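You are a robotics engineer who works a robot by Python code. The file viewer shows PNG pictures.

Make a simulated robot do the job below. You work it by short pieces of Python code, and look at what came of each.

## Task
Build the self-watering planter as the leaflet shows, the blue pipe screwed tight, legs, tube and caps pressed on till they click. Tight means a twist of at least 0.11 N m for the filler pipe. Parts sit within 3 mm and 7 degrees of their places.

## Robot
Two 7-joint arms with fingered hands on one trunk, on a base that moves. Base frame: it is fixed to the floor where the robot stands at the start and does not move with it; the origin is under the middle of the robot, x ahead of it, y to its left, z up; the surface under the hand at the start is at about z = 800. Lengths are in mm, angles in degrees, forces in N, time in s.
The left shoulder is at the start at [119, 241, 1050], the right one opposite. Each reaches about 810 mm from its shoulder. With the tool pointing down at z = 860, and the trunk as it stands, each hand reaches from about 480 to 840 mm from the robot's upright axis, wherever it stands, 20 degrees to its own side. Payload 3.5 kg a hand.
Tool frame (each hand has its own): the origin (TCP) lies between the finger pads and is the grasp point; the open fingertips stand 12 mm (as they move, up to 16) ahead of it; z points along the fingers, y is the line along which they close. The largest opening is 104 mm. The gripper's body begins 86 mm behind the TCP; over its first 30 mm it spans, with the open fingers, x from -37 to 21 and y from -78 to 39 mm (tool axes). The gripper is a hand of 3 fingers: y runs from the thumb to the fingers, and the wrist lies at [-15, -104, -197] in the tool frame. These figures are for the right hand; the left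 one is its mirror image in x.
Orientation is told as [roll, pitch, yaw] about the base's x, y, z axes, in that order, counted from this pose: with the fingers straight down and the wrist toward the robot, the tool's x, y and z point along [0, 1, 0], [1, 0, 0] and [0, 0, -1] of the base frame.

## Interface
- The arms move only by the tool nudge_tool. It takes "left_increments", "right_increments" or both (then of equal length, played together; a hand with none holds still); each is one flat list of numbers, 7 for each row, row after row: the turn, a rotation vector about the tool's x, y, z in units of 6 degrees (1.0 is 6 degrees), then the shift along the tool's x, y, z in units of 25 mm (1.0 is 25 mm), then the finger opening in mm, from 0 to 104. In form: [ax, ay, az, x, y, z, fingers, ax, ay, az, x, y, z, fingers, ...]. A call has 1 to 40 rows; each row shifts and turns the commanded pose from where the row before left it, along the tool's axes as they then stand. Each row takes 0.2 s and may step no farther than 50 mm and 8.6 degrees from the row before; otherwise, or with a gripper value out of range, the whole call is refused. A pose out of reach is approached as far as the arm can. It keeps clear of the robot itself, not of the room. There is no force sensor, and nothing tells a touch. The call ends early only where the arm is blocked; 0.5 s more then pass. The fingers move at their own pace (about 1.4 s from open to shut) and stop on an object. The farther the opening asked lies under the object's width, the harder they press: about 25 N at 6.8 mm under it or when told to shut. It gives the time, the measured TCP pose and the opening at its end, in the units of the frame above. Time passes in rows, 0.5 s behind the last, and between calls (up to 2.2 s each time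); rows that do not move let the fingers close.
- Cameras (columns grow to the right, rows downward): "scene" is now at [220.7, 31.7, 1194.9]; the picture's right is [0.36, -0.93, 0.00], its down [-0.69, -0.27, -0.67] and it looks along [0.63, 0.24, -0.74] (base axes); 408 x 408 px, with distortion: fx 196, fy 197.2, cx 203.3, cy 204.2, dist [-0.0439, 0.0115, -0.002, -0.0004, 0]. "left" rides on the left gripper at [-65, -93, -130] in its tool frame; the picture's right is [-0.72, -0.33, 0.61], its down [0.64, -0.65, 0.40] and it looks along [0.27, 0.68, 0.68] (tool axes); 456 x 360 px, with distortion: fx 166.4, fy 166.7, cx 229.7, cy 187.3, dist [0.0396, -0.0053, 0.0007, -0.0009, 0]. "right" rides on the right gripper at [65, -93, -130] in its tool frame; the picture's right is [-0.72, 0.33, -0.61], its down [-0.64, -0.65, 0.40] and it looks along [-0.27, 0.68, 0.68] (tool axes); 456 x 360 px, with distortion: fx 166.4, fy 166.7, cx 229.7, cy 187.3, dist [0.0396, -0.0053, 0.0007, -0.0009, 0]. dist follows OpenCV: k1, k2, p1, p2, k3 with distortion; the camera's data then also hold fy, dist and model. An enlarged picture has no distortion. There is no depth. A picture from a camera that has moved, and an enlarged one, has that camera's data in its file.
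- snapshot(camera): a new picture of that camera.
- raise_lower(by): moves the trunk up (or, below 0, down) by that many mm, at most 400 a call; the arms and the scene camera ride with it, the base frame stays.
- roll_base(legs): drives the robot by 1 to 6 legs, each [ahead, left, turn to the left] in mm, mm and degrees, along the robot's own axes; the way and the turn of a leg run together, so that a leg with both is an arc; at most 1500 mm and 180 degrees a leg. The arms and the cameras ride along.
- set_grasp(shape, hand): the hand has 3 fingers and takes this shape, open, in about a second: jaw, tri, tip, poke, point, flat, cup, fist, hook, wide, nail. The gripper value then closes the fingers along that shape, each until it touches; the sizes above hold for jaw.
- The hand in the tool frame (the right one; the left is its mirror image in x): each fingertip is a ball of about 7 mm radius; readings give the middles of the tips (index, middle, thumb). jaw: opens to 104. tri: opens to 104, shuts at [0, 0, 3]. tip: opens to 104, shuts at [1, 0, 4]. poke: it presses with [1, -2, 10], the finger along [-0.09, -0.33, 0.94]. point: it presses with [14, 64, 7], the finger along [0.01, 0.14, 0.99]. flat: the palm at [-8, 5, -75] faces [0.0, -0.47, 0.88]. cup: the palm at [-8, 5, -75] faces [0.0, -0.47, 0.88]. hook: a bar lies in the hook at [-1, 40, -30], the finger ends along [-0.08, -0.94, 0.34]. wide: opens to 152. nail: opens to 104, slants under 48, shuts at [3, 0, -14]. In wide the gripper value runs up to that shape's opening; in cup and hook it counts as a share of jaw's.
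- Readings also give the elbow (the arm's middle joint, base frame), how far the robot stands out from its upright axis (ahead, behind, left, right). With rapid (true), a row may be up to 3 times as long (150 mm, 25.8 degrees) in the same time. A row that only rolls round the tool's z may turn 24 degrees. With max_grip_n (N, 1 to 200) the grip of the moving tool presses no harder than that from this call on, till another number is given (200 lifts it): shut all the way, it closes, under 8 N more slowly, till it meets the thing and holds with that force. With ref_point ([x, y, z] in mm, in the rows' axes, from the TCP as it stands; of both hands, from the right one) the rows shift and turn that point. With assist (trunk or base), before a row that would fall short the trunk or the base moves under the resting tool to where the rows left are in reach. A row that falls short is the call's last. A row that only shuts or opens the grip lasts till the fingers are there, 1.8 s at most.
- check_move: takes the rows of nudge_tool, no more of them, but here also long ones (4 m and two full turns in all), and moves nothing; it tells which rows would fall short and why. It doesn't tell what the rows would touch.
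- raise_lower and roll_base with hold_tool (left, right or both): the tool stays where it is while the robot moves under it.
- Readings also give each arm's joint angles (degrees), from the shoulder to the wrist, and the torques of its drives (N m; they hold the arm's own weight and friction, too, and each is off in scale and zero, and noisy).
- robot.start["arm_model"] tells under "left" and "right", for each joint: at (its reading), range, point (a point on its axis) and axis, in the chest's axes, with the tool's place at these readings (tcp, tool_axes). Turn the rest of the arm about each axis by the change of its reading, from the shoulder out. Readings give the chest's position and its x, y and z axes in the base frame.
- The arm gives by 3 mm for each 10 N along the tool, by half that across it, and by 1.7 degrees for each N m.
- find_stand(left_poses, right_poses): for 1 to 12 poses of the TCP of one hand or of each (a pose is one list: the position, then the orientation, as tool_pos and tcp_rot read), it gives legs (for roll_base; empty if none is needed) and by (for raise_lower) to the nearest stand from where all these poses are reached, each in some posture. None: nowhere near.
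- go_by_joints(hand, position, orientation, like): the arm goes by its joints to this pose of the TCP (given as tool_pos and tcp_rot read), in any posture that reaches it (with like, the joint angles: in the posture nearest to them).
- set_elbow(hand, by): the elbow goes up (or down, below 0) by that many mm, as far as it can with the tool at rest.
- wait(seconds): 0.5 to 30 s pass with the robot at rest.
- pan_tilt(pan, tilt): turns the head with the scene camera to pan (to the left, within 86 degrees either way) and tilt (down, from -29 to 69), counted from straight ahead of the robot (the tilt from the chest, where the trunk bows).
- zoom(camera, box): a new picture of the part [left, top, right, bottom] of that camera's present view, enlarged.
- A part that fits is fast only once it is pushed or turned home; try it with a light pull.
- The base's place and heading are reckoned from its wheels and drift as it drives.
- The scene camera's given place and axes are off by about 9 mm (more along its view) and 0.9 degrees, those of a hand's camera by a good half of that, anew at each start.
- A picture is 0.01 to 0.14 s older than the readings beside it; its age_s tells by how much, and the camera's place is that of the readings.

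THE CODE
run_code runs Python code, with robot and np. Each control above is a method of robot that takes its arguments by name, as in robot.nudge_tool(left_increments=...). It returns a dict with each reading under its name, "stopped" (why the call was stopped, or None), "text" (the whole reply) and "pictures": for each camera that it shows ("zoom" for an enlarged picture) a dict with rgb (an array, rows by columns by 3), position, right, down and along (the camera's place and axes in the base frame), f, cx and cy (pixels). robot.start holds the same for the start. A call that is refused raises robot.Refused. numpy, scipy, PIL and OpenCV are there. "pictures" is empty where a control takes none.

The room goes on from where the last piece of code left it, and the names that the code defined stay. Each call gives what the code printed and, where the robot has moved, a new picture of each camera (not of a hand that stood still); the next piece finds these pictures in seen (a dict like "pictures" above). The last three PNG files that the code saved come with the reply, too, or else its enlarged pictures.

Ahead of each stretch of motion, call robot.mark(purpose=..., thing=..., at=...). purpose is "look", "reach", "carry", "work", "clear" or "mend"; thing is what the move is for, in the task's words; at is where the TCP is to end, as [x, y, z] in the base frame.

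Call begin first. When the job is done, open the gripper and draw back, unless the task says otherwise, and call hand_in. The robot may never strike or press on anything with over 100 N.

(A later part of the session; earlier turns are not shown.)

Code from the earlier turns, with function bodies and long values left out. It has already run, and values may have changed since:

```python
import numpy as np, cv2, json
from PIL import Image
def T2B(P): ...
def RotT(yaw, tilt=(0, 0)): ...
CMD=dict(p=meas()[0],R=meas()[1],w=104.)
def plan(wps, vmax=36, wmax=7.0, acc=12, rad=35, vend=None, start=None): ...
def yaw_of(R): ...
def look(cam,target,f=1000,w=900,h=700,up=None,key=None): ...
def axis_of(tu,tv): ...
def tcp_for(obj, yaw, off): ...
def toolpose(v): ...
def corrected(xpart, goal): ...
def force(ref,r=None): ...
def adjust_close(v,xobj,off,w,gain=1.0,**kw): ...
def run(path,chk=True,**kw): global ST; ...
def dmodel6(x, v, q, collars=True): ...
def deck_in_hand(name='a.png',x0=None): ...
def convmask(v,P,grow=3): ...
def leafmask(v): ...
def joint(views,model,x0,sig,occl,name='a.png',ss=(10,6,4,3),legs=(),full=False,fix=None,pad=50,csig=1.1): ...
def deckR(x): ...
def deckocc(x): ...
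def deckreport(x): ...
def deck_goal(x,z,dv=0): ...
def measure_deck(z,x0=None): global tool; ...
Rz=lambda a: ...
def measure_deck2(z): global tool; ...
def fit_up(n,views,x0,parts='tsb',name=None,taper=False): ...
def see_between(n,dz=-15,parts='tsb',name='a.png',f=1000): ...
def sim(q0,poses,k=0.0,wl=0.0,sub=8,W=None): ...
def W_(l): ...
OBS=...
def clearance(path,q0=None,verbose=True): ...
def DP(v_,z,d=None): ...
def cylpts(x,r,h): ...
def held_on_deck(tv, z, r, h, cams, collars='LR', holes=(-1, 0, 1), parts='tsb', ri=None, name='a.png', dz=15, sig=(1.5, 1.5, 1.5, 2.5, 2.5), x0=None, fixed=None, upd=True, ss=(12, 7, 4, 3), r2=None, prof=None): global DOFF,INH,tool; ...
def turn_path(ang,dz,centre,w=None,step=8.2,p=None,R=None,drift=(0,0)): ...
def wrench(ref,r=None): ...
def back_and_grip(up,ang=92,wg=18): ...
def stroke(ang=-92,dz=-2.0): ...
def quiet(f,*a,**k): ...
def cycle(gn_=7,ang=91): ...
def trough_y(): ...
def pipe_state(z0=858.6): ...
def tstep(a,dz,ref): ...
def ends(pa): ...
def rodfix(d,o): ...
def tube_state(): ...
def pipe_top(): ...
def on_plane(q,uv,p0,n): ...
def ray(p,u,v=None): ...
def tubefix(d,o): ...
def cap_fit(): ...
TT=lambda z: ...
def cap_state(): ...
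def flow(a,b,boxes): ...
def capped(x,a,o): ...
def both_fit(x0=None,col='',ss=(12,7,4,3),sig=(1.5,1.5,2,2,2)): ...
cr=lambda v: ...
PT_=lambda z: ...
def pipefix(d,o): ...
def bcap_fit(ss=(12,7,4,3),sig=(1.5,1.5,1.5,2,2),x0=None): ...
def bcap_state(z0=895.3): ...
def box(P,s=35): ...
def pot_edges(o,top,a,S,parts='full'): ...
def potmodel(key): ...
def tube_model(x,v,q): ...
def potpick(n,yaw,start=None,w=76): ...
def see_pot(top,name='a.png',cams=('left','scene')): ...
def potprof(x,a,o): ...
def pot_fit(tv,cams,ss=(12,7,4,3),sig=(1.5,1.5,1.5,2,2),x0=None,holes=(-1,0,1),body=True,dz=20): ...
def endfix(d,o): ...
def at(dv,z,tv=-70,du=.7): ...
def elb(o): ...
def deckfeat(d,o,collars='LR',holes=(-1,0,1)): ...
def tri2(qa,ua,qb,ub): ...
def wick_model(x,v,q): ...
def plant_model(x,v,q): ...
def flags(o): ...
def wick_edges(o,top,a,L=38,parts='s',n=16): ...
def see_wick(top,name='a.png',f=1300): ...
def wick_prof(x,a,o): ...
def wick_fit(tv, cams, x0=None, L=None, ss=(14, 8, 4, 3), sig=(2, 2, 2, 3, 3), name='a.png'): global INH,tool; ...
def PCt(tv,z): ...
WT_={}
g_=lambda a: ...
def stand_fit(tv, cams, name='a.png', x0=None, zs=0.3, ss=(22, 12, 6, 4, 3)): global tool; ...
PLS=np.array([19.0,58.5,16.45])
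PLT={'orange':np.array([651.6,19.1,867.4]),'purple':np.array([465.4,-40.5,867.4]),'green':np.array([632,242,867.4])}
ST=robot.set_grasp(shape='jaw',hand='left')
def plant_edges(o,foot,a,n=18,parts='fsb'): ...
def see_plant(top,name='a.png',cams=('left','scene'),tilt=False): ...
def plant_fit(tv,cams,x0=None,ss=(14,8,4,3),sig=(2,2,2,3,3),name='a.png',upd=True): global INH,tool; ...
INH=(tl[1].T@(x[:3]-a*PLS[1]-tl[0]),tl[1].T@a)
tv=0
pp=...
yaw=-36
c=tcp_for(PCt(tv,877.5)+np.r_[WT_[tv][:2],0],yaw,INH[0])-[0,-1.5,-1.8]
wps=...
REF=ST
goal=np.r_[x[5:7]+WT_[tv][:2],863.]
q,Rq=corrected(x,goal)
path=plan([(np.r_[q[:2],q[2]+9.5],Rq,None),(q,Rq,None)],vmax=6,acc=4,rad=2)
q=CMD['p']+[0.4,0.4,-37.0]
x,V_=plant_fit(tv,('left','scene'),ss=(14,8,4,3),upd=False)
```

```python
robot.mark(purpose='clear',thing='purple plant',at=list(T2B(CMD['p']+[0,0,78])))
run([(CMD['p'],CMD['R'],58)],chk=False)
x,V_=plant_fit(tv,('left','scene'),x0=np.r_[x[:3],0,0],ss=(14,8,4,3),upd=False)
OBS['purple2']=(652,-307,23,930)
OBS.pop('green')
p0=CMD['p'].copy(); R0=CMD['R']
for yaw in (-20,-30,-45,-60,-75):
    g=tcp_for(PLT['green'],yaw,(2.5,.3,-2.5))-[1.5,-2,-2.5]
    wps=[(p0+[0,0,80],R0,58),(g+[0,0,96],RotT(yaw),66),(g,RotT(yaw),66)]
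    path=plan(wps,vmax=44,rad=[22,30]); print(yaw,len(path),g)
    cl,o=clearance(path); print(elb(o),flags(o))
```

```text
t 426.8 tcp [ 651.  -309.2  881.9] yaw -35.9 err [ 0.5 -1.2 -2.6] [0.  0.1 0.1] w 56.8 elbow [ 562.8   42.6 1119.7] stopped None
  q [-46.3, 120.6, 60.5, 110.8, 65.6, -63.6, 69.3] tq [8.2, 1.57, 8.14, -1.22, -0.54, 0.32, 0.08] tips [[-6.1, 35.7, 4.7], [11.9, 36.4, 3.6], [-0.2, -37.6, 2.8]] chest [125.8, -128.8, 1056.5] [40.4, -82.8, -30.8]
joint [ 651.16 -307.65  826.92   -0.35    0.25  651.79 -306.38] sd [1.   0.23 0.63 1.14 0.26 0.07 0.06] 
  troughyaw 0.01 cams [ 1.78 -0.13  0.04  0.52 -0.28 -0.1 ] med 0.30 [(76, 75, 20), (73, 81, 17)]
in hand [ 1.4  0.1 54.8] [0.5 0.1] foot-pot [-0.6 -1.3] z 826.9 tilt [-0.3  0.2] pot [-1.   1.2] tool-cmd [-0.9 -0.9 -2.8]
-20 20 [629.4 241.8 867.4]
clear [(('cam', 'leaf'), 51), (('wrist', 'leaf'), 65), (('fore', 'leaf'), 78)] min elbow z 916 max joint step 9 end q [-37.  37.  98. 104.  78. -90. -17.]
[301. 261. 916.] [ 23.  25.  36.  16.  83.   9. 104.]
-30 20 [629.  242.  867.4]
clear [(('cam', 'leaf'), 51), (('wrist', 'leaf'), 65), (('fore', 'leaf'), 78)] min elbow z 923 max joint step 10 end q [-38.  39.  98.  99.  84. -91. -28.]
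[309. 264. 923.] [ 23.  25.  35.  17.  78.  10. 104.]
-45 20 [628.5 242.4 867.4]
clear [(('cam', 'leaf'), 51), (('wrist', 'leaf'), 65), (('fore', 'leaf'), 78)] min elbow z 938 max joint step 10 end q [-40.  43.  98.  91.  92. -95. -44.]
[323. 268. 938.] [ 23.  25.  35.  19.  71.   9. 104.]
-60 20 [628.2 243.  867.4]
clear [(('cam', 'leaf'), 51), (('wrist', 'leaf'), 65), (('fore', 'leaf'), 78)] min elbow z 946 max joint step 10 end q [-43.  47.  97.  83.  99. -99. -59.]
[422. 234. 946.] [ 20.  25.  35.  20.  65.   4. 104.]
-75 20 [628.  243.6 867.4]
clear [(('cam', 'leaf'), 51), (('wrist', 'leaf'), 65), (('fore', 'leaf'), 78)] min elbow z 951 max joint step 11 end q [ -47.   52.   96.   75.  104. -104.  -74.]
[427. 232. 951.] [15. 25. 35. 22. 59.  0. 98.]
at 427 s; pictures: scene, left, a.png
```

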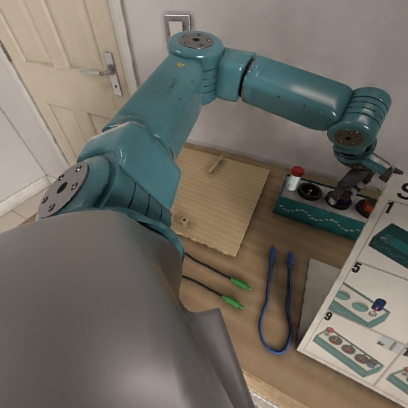

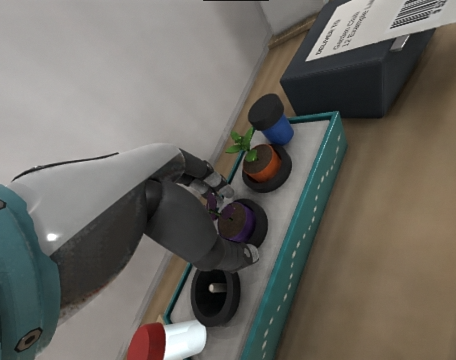

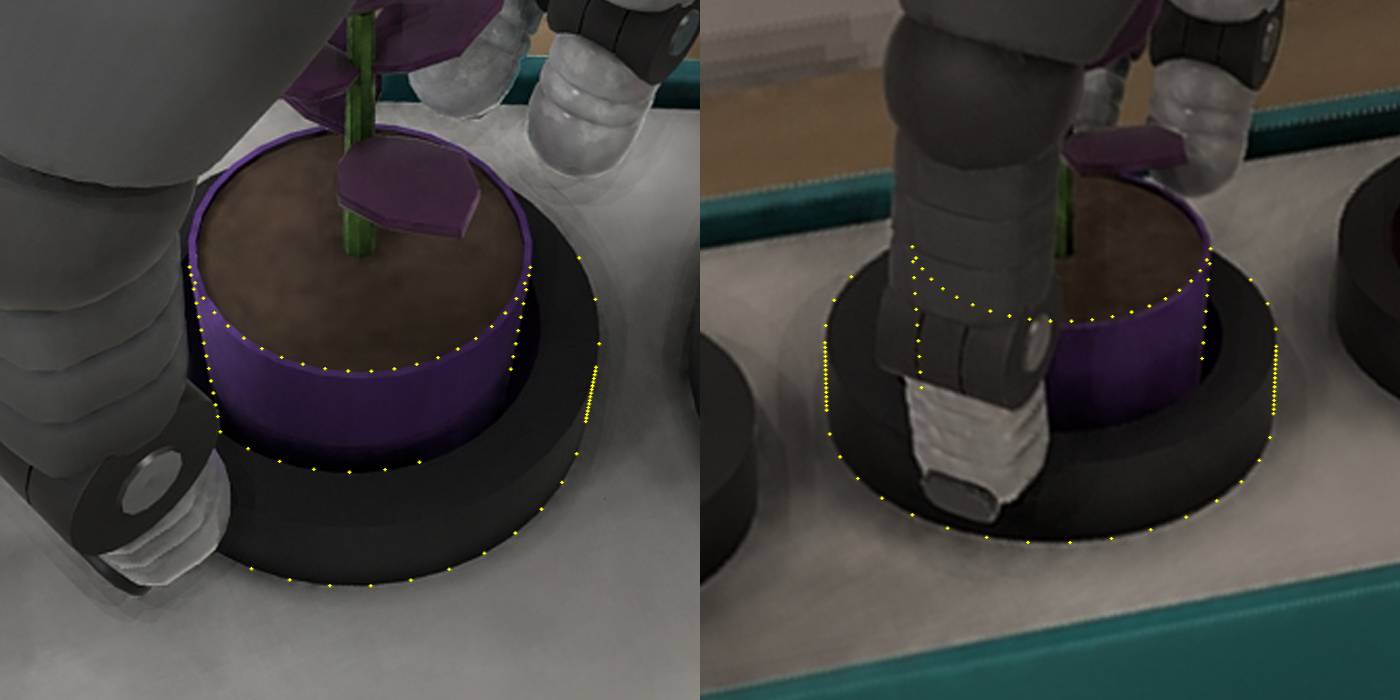

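```python
yaw=-34
g=tcp_for(PLT['green'],yaw,(2.5,.3,-2.5))-[1.5,-2,-2.5]
wps=[(p0+[0,0,82],R0,58),(g+[0,-10,96],RotT(yaw),68),(g+[0,0,60],RotT(yaw),68)]
path=plan(wps,vmax=44,rad=[22,30],vend=8); cl,o=clearance(path)
for p,R,w in path: print(p,round(yaw_of(R)),round(w))
robot.mark(purpose='reach',thing='green plant',at=list(T2B(g)))
run(path)
v,x=see_plant(PLT['green'],cams=('left',)); print(x)
```

```text
clear [(('cam', 'leaf'), 51), (('wrist', 'leaf'), 65), (('fore', 'leaf'), 78)] min elbow z 942 max joint step 9 end q [-42.  46. 107.  95.  88. -99. -28.]
[ 650.5 -307.9  892.6] -36 58
[ 650.5 -307.9  912.1] -36 58
[ 650.5 -307.9  943.2] -36 58
[ 649.7 -289.   966.3] -36 58
[ 648.1 -246.9  966.2] -36 59
[ 646.4 -204.8  965.9] -36 60
[ 644.7 -162.6  965.7] -35 61
[ 643.  -120.5  965.4] -35 61
[641.3 -78.3 965.2] -35 62
[639.6 -36.2 965. ] -35 63
[637.9   6.  964.7] -35 64
[636.2  48.1 964.5] -35 65
[634.5  90.3 964.2] -35 65
[632.8 132.4 964. ] -34 66
[631.2 174.6 963.7] -34 67
[629.5 216.6 963.3] -34 68
[628.9 236.2 948.2] -34 68
[628.9 240.7 932.6] -34 68
[628.9 242.1 927.4] -34 68
t 431.1 tcp [626.8 240.6 926.1] yaw -34.2 err [-2.  -1.5 -1.3] [ 0.2  0.1 -0.2] w 66.9 elbow [332.6 269.2 948.5] stopped None
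  q [-38.5, 45.7, 105.6, 96.6, 86.1, -100.1, -28.4] tq [-2.41, 5.08, 5.63, 1.48, 0.33, 0.65, 0.05] tips [[-5.8, 40.7, 3.5], [12.5, 40.2, 3.7], [0.0, -40.6, 3.2]] chest [125.0, -129.7, 1058.2] [40.4, -82.8, -30.8]
fit [633.44 242.74 869.69   0.     0.     0.     0.     0.  ] sd [0.25 0.04 0.55 0.01 0.01 0.8  0.8  0.8 ] n 72 med 0.15
in tool [ 4.7  3.  54.8]
[633.4 242.7 869.7   0.    0.    0.    0.    0. ]
at 431 s; pictures: scene, left, a.png
```

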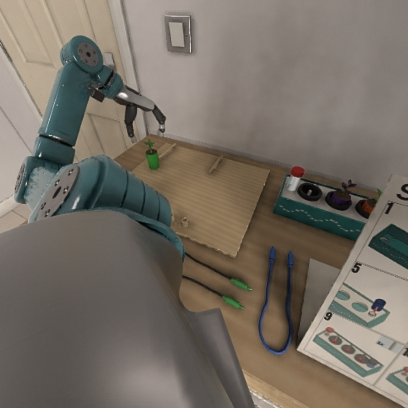

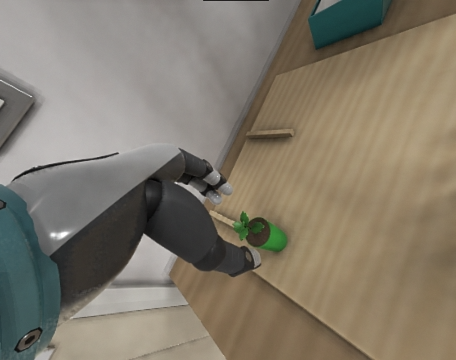

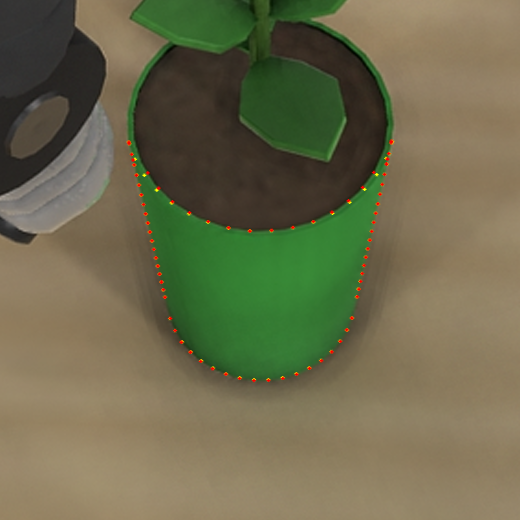

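```python
v,x=see_plant(np.r_[x[:2],868],cams=('left','scene'))
p,R=toolpose(v); cur=R.T@(x[:3]-p); d=R@(cur-np.array([2.4,.2,-2.3])); print(cur,d)
q=CMD['p']+d
run(plan([(np.r_[q[:2],q[2]+40],None,64),(q,None,64)],vmax=22,acc=10,vend=6,rad=10))
v,x=see_plant(x[:3],cams=('left','scene'))
```

```text
fit [633.76 242.75 868.92   0.    -0.    -0.47  -0.14  -1.55] sd [0.22 0.04 0.49 0.01 0.01 0.43 0.41 0.5 ] n 144 med 0.24
in tool [ 4.9  3.3 55.5]
[ 4.9  3.3 55.5] [  3.9   0.4 -57.8]
t 432.4 tcp [634.5 239.4 868. ] yaw -34.2 err [ 1.8 -3.1 -1.6] [ 0.2  0.1 -0.2] w 64.4 elbow [317.5 262.2 922.7] stopped None
  q [-36.0, 40.9, 96.9, 97.0, 84.0, -92.8, -32.5] tq [-2.38, 5.42, 6.06, 1.92, 0.41, 0.65, 0.08] tips [[-6.0, 39.1, 3.7], [11.4, 39.7, 4.1], [-0.2, -40.3, 2.6]] chest [125.7, -130.8, 1055.0] [40.4, -82.8, -30.8]
fit [633.85 242.71 868.8   -0.     0.    -0.54  -0.08  -1.69] sd [0.18 0.04 0.31 0.01 0.01 0.43 0.4  0.42] n 144 med 0.24
in tool [ 1.7 -1.  -1.4]
at 432 s; pictures: scene, left, a.png
```

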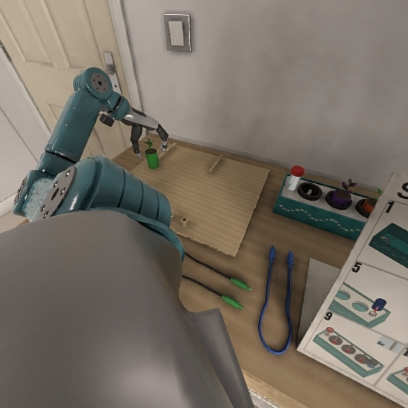

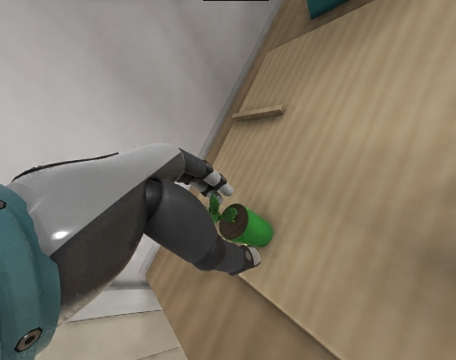

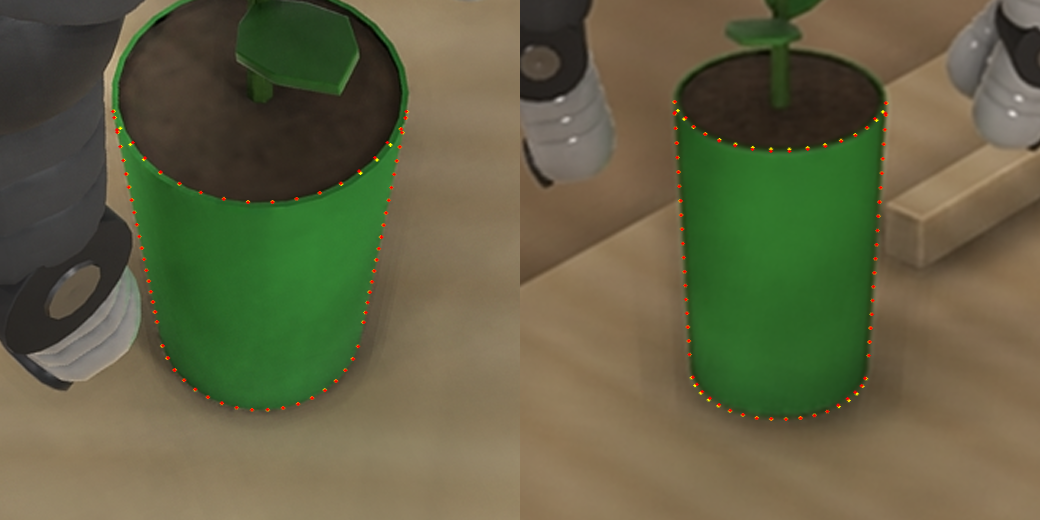

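```python
adjust_close(v,x[:3],(2.4,.0,-2.3),26,max_grip_n=11)
v,x=see_plant(x[:3],cams=('left','scene'),tilt=True)
tl=toolpose(v); a=axis_of(x[3],x[4]); INH=(tl[1].T@(x[:3]-a*PLS[1]-tl[0]),tl[1].T@a); print(INH)
tv=70; pp=CMD['p'].copy()
for yaw in (-22,-28,-34):
    c=tcp_for(PCt(tv,877.5)+np.r_[WT_[tv][:2],0],yaw,INH[0])-[0,-1.5,-1.8]
    wps=[(np.r_[pp[:2],945],None,None),(np.array([594,-190,955.]),RotT(-38),None),(c+[-26,-5,14],RotT(yaw),None),(c,RotT(yaw),None)]
    path=plan(wps,rad=[34,30,14],vmax=36,vend=6); print(yaw,c,len(path)); cl,o=clearance(path); print(elb(o),flags(o))
    F=np.array([p+R@INH[0] for p,R,w in path]); F=np.vstack([np.linspace(F[i],F[i+1],8) for i in range(len(F)-1)])
    print('tube dist',np.linalg.norm(F[:,:2]-OBS['tube'][:2],axis=1).min(),'purple',np.linalg.norm(F[:,:2]-OBS['purple2'][:2],axis=1).min(), 'min foot z near trough',F[F[:,1]<-140,2].min())
```

```text
obj in tool [ 1.7 -1.  -1.4] shift [-1.2  0.  -0.9]
t 433.9 tcp [631.1 240.4 866.7] yaw -34.2 err [-0.3 -2.2 -2. ] [ 0.2  0.1 -0.2] w 31.7 elbow [316.7 263.4 923.3] stopped None
  q [-36.0, 40.4, 96.9, 97.4, 84.1, -92.9, -32.6] tq [-2.67, 5.36, 6.35, 1.97, 0.52, 0.62, 0.09] tips [[-5.2, 21.1, 3.6], [10.8, 22.2, 4.5], [0.0, -23.9, 1.6]] chest [125.7, -130.8, 1055.0] [40.4, -82.8, -30.8]
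fit [634.54 244.55 867.84   1.28   0.75  -0.36  -0.4   -1.26] sd [0.37 0.08 0.53 0.15 0.11 0.45 0.47 0.48] n 106 med 0.20
in tool [ 3.6  0.4 -2.6]
(array([ 2.2, -0.1, 55.8]), array([ 0.,  0., -1.]))
-22 [ 654.1 -238.8  935.1] 21
clear [(('cam', 'leaf'), 27), (('wrist', 'leaf'), 82), (('fore', 'leaf'), 95)] min elbow z 928 max joint step 8 end q [-36. 111.  63. 118.  70. -80.  74.]
[320. 264. 928.] [23. 36. 38.  9. 74. 16. 97.]
tube dist 44.48096168258235 purple 68.51245233234576 min foot z near trough 879.3
-28 [ 653.9 -238.8  935.1] 20
clear [(('cam', 'leaf'), 27), (('wrist', 'leaf'), 92), (('fore', 'leaf'), 105)] min elbow z 928 max joint step 8 end q [-35. 109.  63. 118.  71. -77.  66.]
[320. 264. 928.] [ 23.  38.  38.   9.  74.  16. 104.]
tube dist 44.48096168258235 purple 68.51624181154932 min foot z near trough 879.3
-34 [ 653.7 -238.6  935.1] 20
clear [(('cam', 'leaf'), 30), (('wrist', 'leaf'), 99), (('fore', 'leaf'), 112)] min elbow z 928 max joint step 8 end q [-36. 107.  63. 117.  73. -73.  59.]
[320. 264. 928.] [ 23.  39.  38.   9.  74.  16. 110.]
tube dist 44.48096168258235 purple 68.51618903931053 min foot z near trough 879.3
at 434 s; pictures: scene, left, a.png
```

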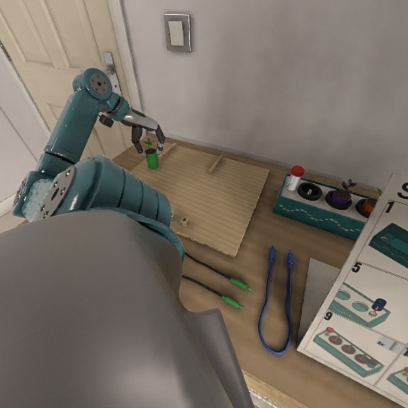

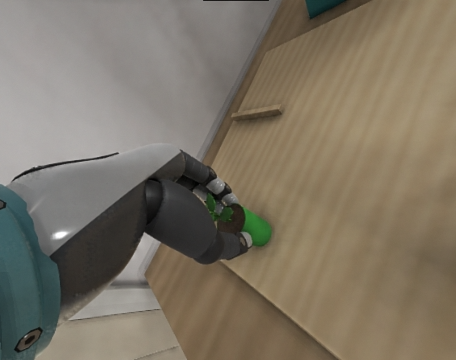

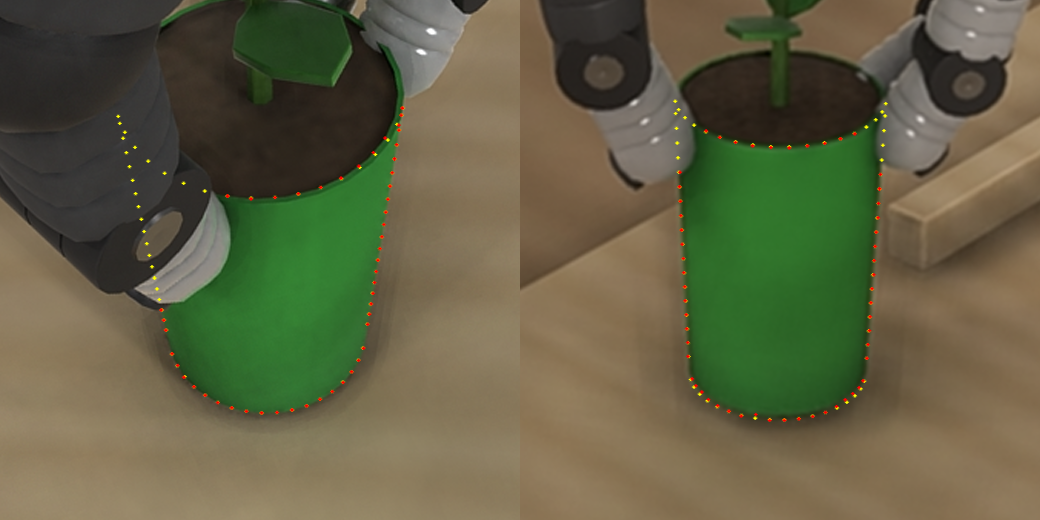

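```python
yaw=-28
c=tcp_for(PCt(tv,877.5)+np.r_[WT_[tv][:2],0],yaw,INH[0])-[0,-0.5,-1.8]
wps=[(np.r_[pp[:2],945],None,None),(np.array([594,-190,955.]),RotT(-40),None),(c+[-26,-7,14],RotT(yaw),None),(c,RotT(yaw),None)]
path=plan(wps,rad=[34,30,14],vmax=36,vend=6); cl,o=clearance(path)
robot.mark(purpose='carry',thing='green plant',at=list(T2B(c-[0,0,51])))
run(path); REF=ST
x,V_=plant_fit(tv,('left','scene'),ss=(20,12,7,4,3))
```

```text
clear [(('cam', 'leaf'), 28), (('wrist', 'leaf'), 90), (('fore', 'leaf'), 103)] min elbow z 928 max joint step 8 end q [-36. 109.  63. 118.  71. -77.  67.]
t 438.8 tcp [ 657.1 -239.6  932.6] yaw -28.1 err [ 3.1  0.1 -2.5] [ 0.2  0.4 -0.1] w 30.4 elbow [ 551.7   99.9 1099.3] stopped None
  q [-47.6, 108.2, 74.3, 116.8, 68.5, -78.4, 65.2] tq [7.11, 2.06, 8.53, -0.74, -0.54, 0.27, 0.09] tips [[-5.3, 20.3, 4.3], [10.6, 20.7, 3.9], [1.1, -23.7, 2.2]] chest [124.7, -128.5, 1059.4] [40.5, -82.8, -30.8]
joint [ 656.35 -237.33  875.97    1.06    1.04  654.32 -237.67] sd [0.14 0.07 0.18 0.13 0.1  0.07 0.05] 
  troughyaw 0.03 cams [ 0.3  -0.87  0.39  0.84 -0.21 -0.32] med 0.19 [(136, 89, 19), (151, 90, 17)]
in hand [ 2.6 -0.8 54.7] [1.3 0.2] foot-pot [2.  0.3] z 876.0 tilt [1.1 1. ] pot [-0.4 -0.1] tool-cmd [ 2.2 -0.3 -4.5]
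at 439 s; pictures: scene, left, a.png
```

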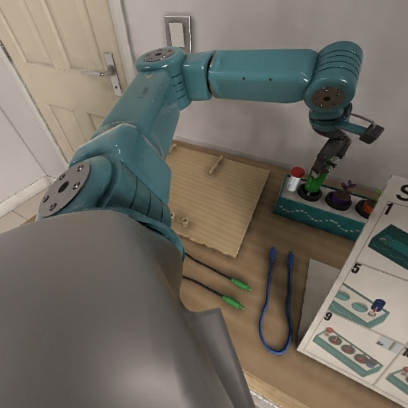

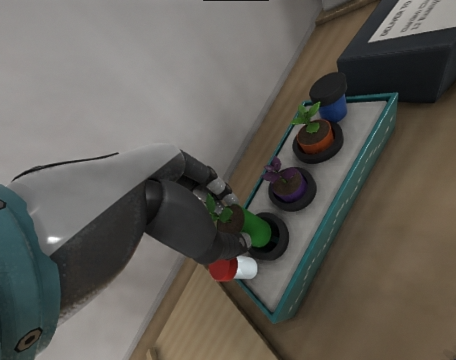

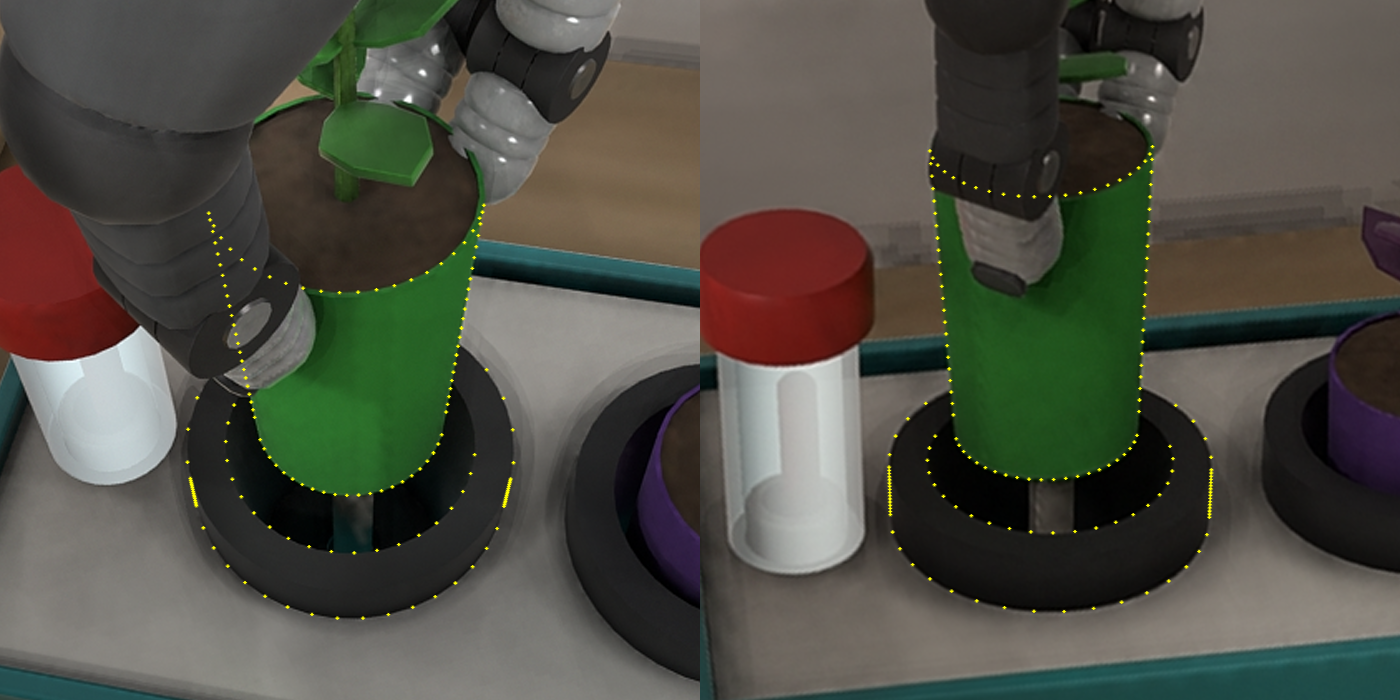

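```python
goal=np.r_[x[5:7]+WT_[tv][:2]+[0.6,0.3],863.]
q,Rq=corrected(x,goal); print(q-CMD['p'])
path=plan([(np.r_[q[:2],q[2]+9.5],Rq,None),(q,Rq,None)],vmax=6,acc=4,rad=2); print(len(path))
run(path); print(force(REF))
x,V_=plant_fit(tv,('left','scene'),ss=(10,6,4,3),upd=False)
```

```text
[ -2.   -1.6 -13.1]
4
t 439.8 tcp [ 653.4 -242.6  919.1] yaw -27.9 err [ 1.5 -1.2 -3. ] [-0.4  0.2  0.1] w 28.8 elbow [ 552.9   98.8 1097.1] stopped None
  q [-48.6, 108.9, 72.9, 118.4, 65.6, -78.0, 68.0] tq [6.45, 1.55, 7.73, -0.67, -0.75, 0.44, 0.13] tips [[-5.3, 20.3, 4.3], [10.6, 20.7, 3.9], [-0.5, -24.0, 2.4]] chest [124.5, -128.5, 1059.5] [40.4, -82.8, -30.8]
[-1.8  1.4  2.5]
joint [ 653.25 -239.84  862.33    0.95    0.6   654.39 -237.69] sd [0.21 0.09 0.32 0.19 0.12 0.07 0.05] 
  troughyaw -0.01 cams [ 1.6   0.82 -0.4   0.84 -0.38 -0.43] med 0.24 [(119, 80, 19), (124, 89, 17)]
in hand [ 2.1 -1.1 56.9] [1.9 1. ] foot-pot [-1.1 -2.1] z 862.3 tilt [0.9 0.6] pot [-0.3 -0.1] tool-cmd [ 0.5 -1.5 -2.9]
at 440 s; pictures: scene, left, a.png
```

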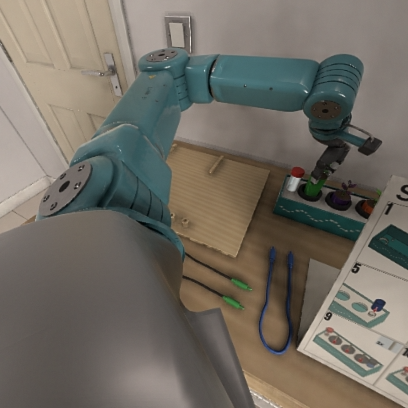

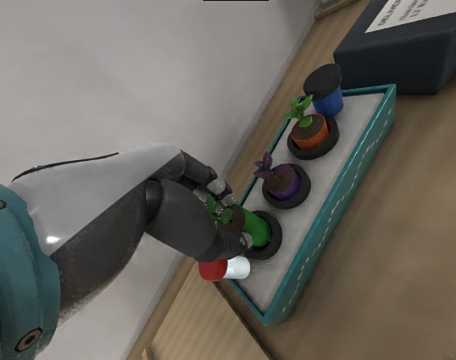

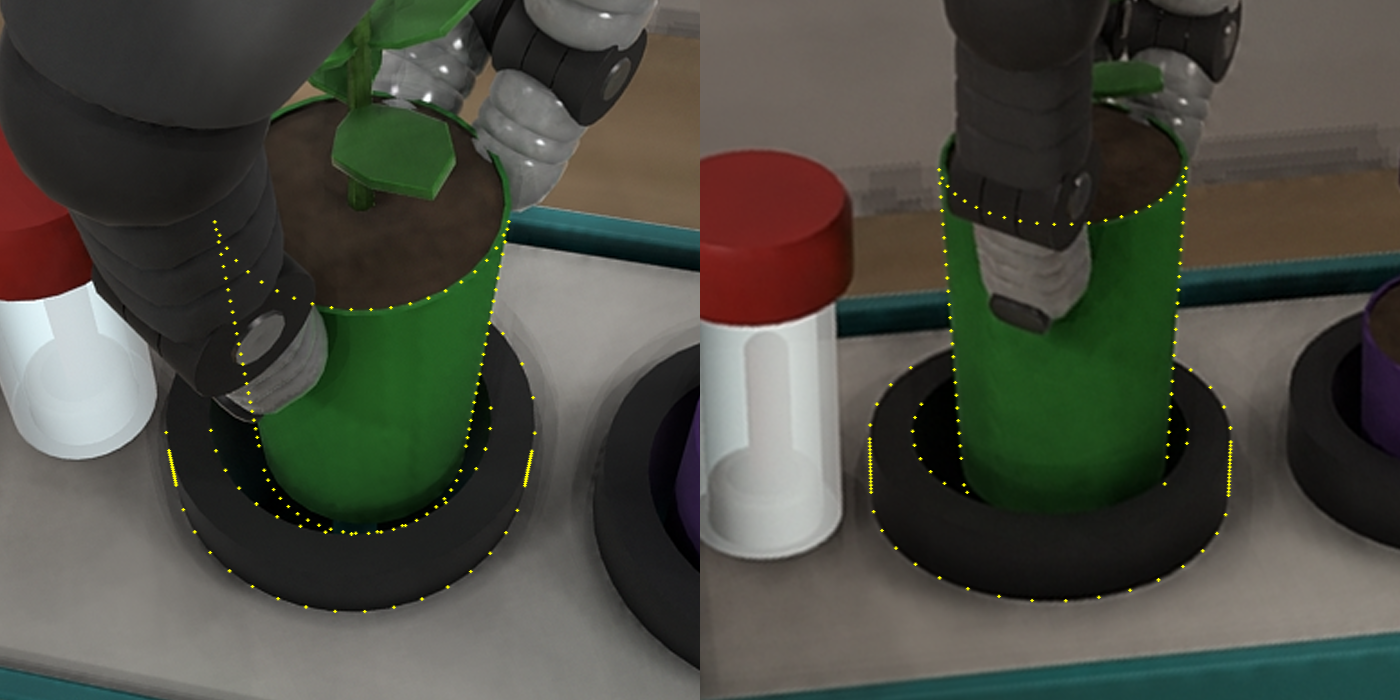

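```python
q=CMD['p']+[0.3,1.7,-36.4]
run(plan([(q,None,None)],vmax=12,acc=7,vend=3)); print(force(REF))
x,V_=plant_fit(tv,('left','scene'),ss=(14,8,4,3),upd=False)
```

```text
t 441.1 tcp [ 655.  -240.7  883.1] yaw -27.9 err [ 2.8 -1.  -2.6] [-0.4  0.2  0.1] w 28.8 elbow [ 549.1   99.2 1094.4] stopped None
  q [-49.7, 108.3, 66.8, 119.4, 60.9, -73.0, 71.3] tq [6.52, 1.44, 8.1, -0.51, -0.72, 0.34, 0.12] tips [[-5.3, 20.3, 4.3], [10.6, 20.7, 3.9], [-0.5, -24.0, 2.4]] chest [123.2, -129.5, 1060.5] [40.4, -82.8, -30.8]
[-1.   0.6  1.5]
joint [ 657.58 -237.87  828.05   -2.29    0.89  654.27 -237.61] sd [1.04 0.22 0.57 1.04 0.26 0.07 0.06] 
  troughyaw 0.02 cams [ 2.15  0.17 -0.2   0.56 -0.29 -0.21] med 0.26 [(72, 72, 14), (103, 81, 17)]
in hand [ 3.3  1.6 55.3] [ 0.6 -2. ] foot-pot [ 3.3 -0.3] z 828.0 tilt [-2.3  0.9] pot [-0.4 -0. ] tool-cmd [ 1.7 -0.9 -2.4]
at 441 s; pictures: scene, left, a.png
```

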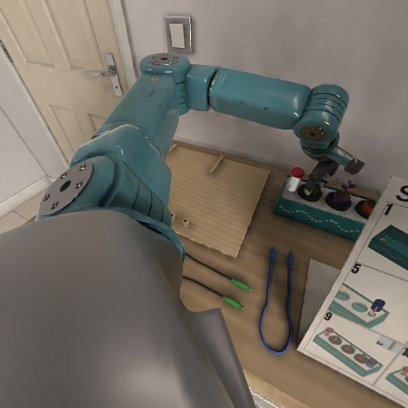

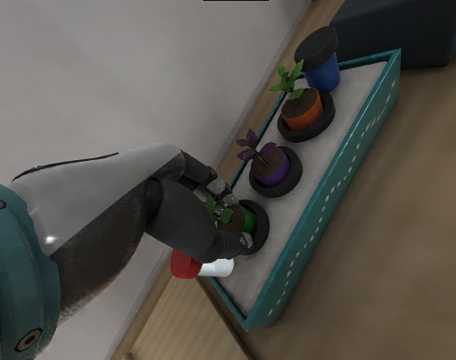

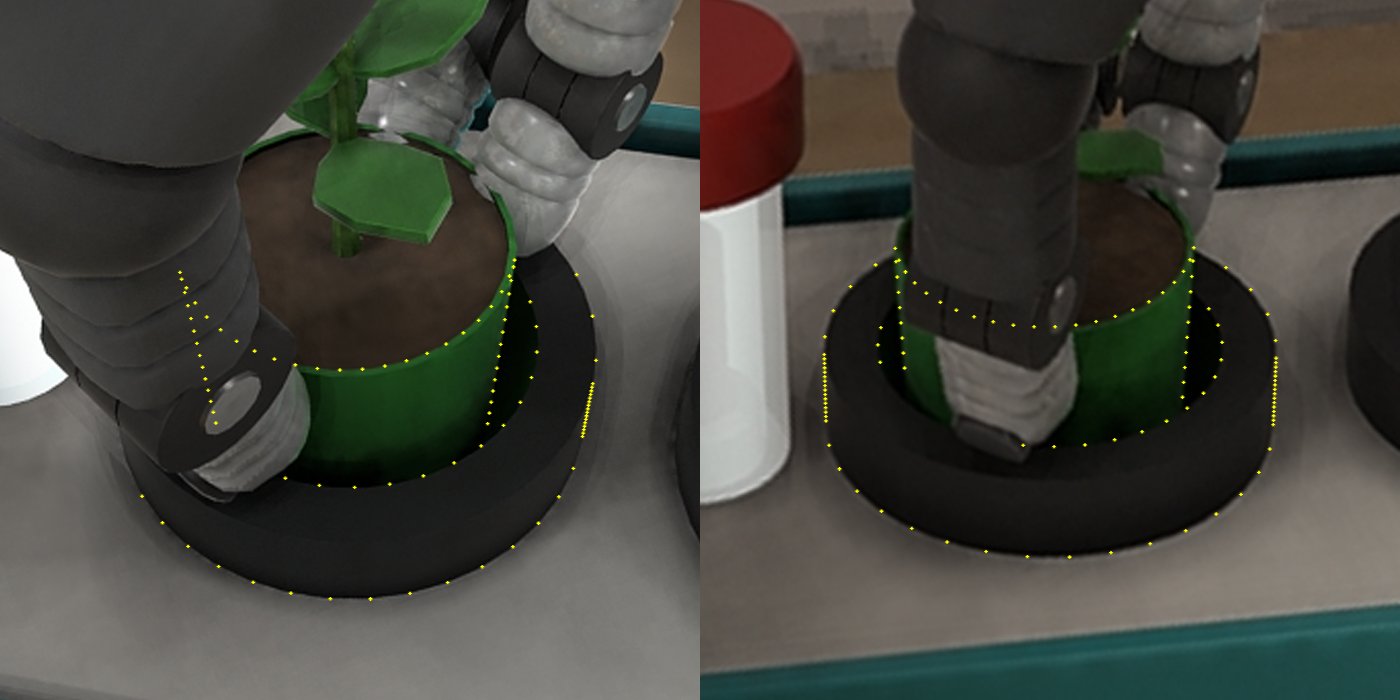

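```python
q=CMD['p']+[-0.8,0,-1.3]
run([(q,CMD['R'],CMD['w'])],chk=False); print(force(REF))
robot.mark(purpose='clear',thing='green plant',at=list(T2B(q+[0,0,90])))
run([(q,CMD['R'],56)],chk=False)
x,V_=plant_fit(tv,('left','scene'),x0=np.r_[PCt(70,826.7),0,0],ss=(14,8,4,3),upd=False)
```

```text
t 441.8 tcp [ 652.9 -241.9  883.1] yaw -27.9 err [ 1.5 -2.3 -1.3] [-0.4  0.2  0.1] w 28.8 elbow [ 549.4   95.3 1093.1] stopped None
  q [-49.8, 108.4, 66.7, 119.7, 60.8, -73.1, 71.8] tq [6.92, 2.27, 7.78, -0.43, -0.59, 0.16, 0.13] tips [[-5.3, 20.3, 4.3], [10.6, 20.7, 3.9], [-0.5, -24.0, 2.4]] chest [123.3, -129.5, 1060.5] [40.4, -82.8, -30.8]
[-0.2  0.1  1.1]
t 443.2 tcp [ 652.9 -241.9  883.1] yaw -27.9 err [ 1.5 -2.3 -1.3] [-0.4  0.2  0.1] w 54.3 elbow [ 549.4   95.3 1093.1] stopped None
  q [-49.8, 108.5, 66.7, 119.7, 60.8, -73.1, 71.8] tq [6.71, 1.63, 8.0, -0.73, -0.61, 0.26, 0.09] tips [[-5.6, 35.1, 3.5], [11.4, 35.1, 3.8], [0.7, -36.2, 3.6]] chest [123.2, -129.5, 1060.5] [40.4, -82.8, -30.8]
joint [ 655.14 -237.89  826.19   -0.62   -0.04  654.27 -237.59] sd [1.05 0.25 0.66 1.19 0.29 0.08 0.06] 
  troughyaw 0.02 cams [ 0.56  0.12 -0.73  0.55 -0.35 -0.2 ] med 0.27 [(84, 69, 14), (79, 79, 17)]
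in hand [ 3.6  0.8 56.3] [ 0.6 -0.1] foot-pot [ 0.9 -0.3] z 826.2 tilt [-0.6 -0. ] pot [-0.4 -0. ] tool-cmd [ 0.5 -1.6 -1.9]
at 443 s; pictures: scene, left, a.png
```

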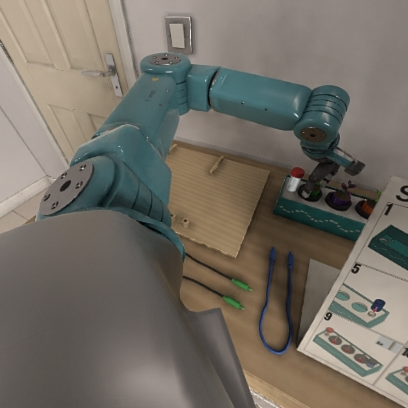

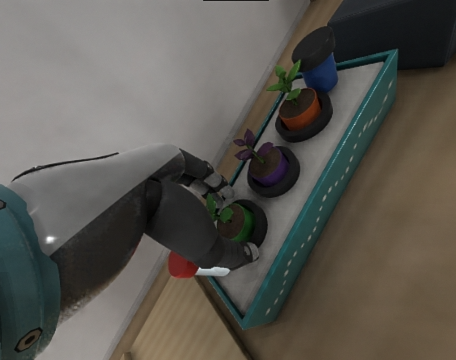

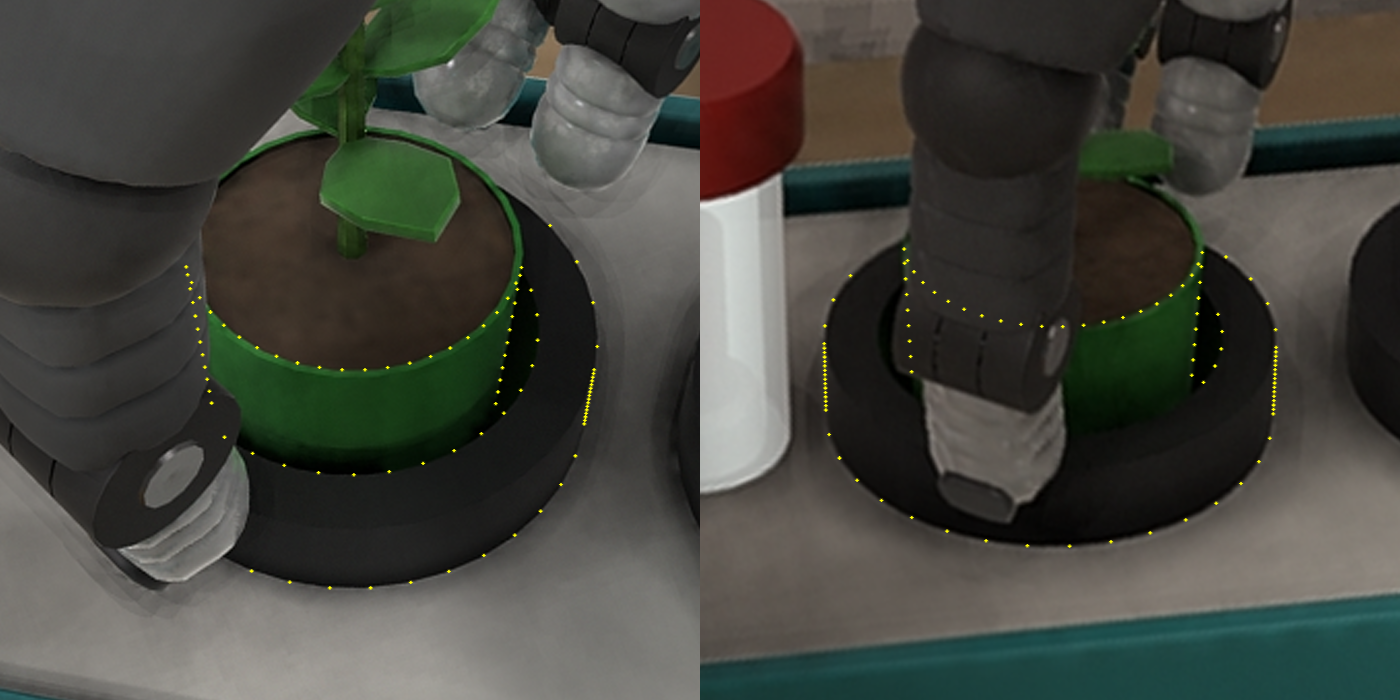

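```python
OBS['green2']=(655,-238,23,930)
p0=CMD['p'].copy(); e=np.array([600,-130,1010.])
path=plan([(p0+[0,0,88],None,58),(e,RotT(-50),96)],rad=[22],vmax=34,vend=8); cl,o=clearance(path); print(flags(o))
robot.mark(purpose='clear',thing='planter',at=list(T2B(e)))
run(path)
tg=DP(0,865)
vs=look('scene',tg,1750,1200,700); vl=look('left',tg,1050,1200,700); vr=look('right',DP(-40,865),1500,1200,700)
Image.fromarray(g_(vs['rgb'])).save('a.png'); Image.fromarray(g_(vl['rgb'])).save('b.png'); Image.fromarray(g_(vr['rgb'])).save('c.png')
```

```text
clear [(('cam', 'leaf'), 51), (('wrist', 'leaf'), 79), (('fore', 'leaf'), 92)] min elbow z 1048 max joint step 9 end q [-16.  87.  71. 126.  92. -91.  30.]
[ 21.  37.  76.  18.  72.  24. 101.]
t 445.5 tcp [ 600.6 -132.7 1007.5] yaw -50.0 err [ 0.6 -2.7 -2.5] [ 0.2 -0.1  0. ] w 96.3 elbow [ 498.8  191.  1058.9] stopped None
  q [-25.1, 86.4, 76.8, 126.2, 90.1, -88.7, 30.2] tq [3.39, 5.49, 6.24, -1.1, -0.26, 0.56, 0.13] tips [[-6.9, 55.2, 4.1], [11.8, 55.0, 3.7], [0.2, -56.1, 3.4]] chest [123.3, -129.5, 1060.5] [40.4, -82.8, -30.8]
at 446 s; pictures: scene, left, a.png, b.png, c.png
```

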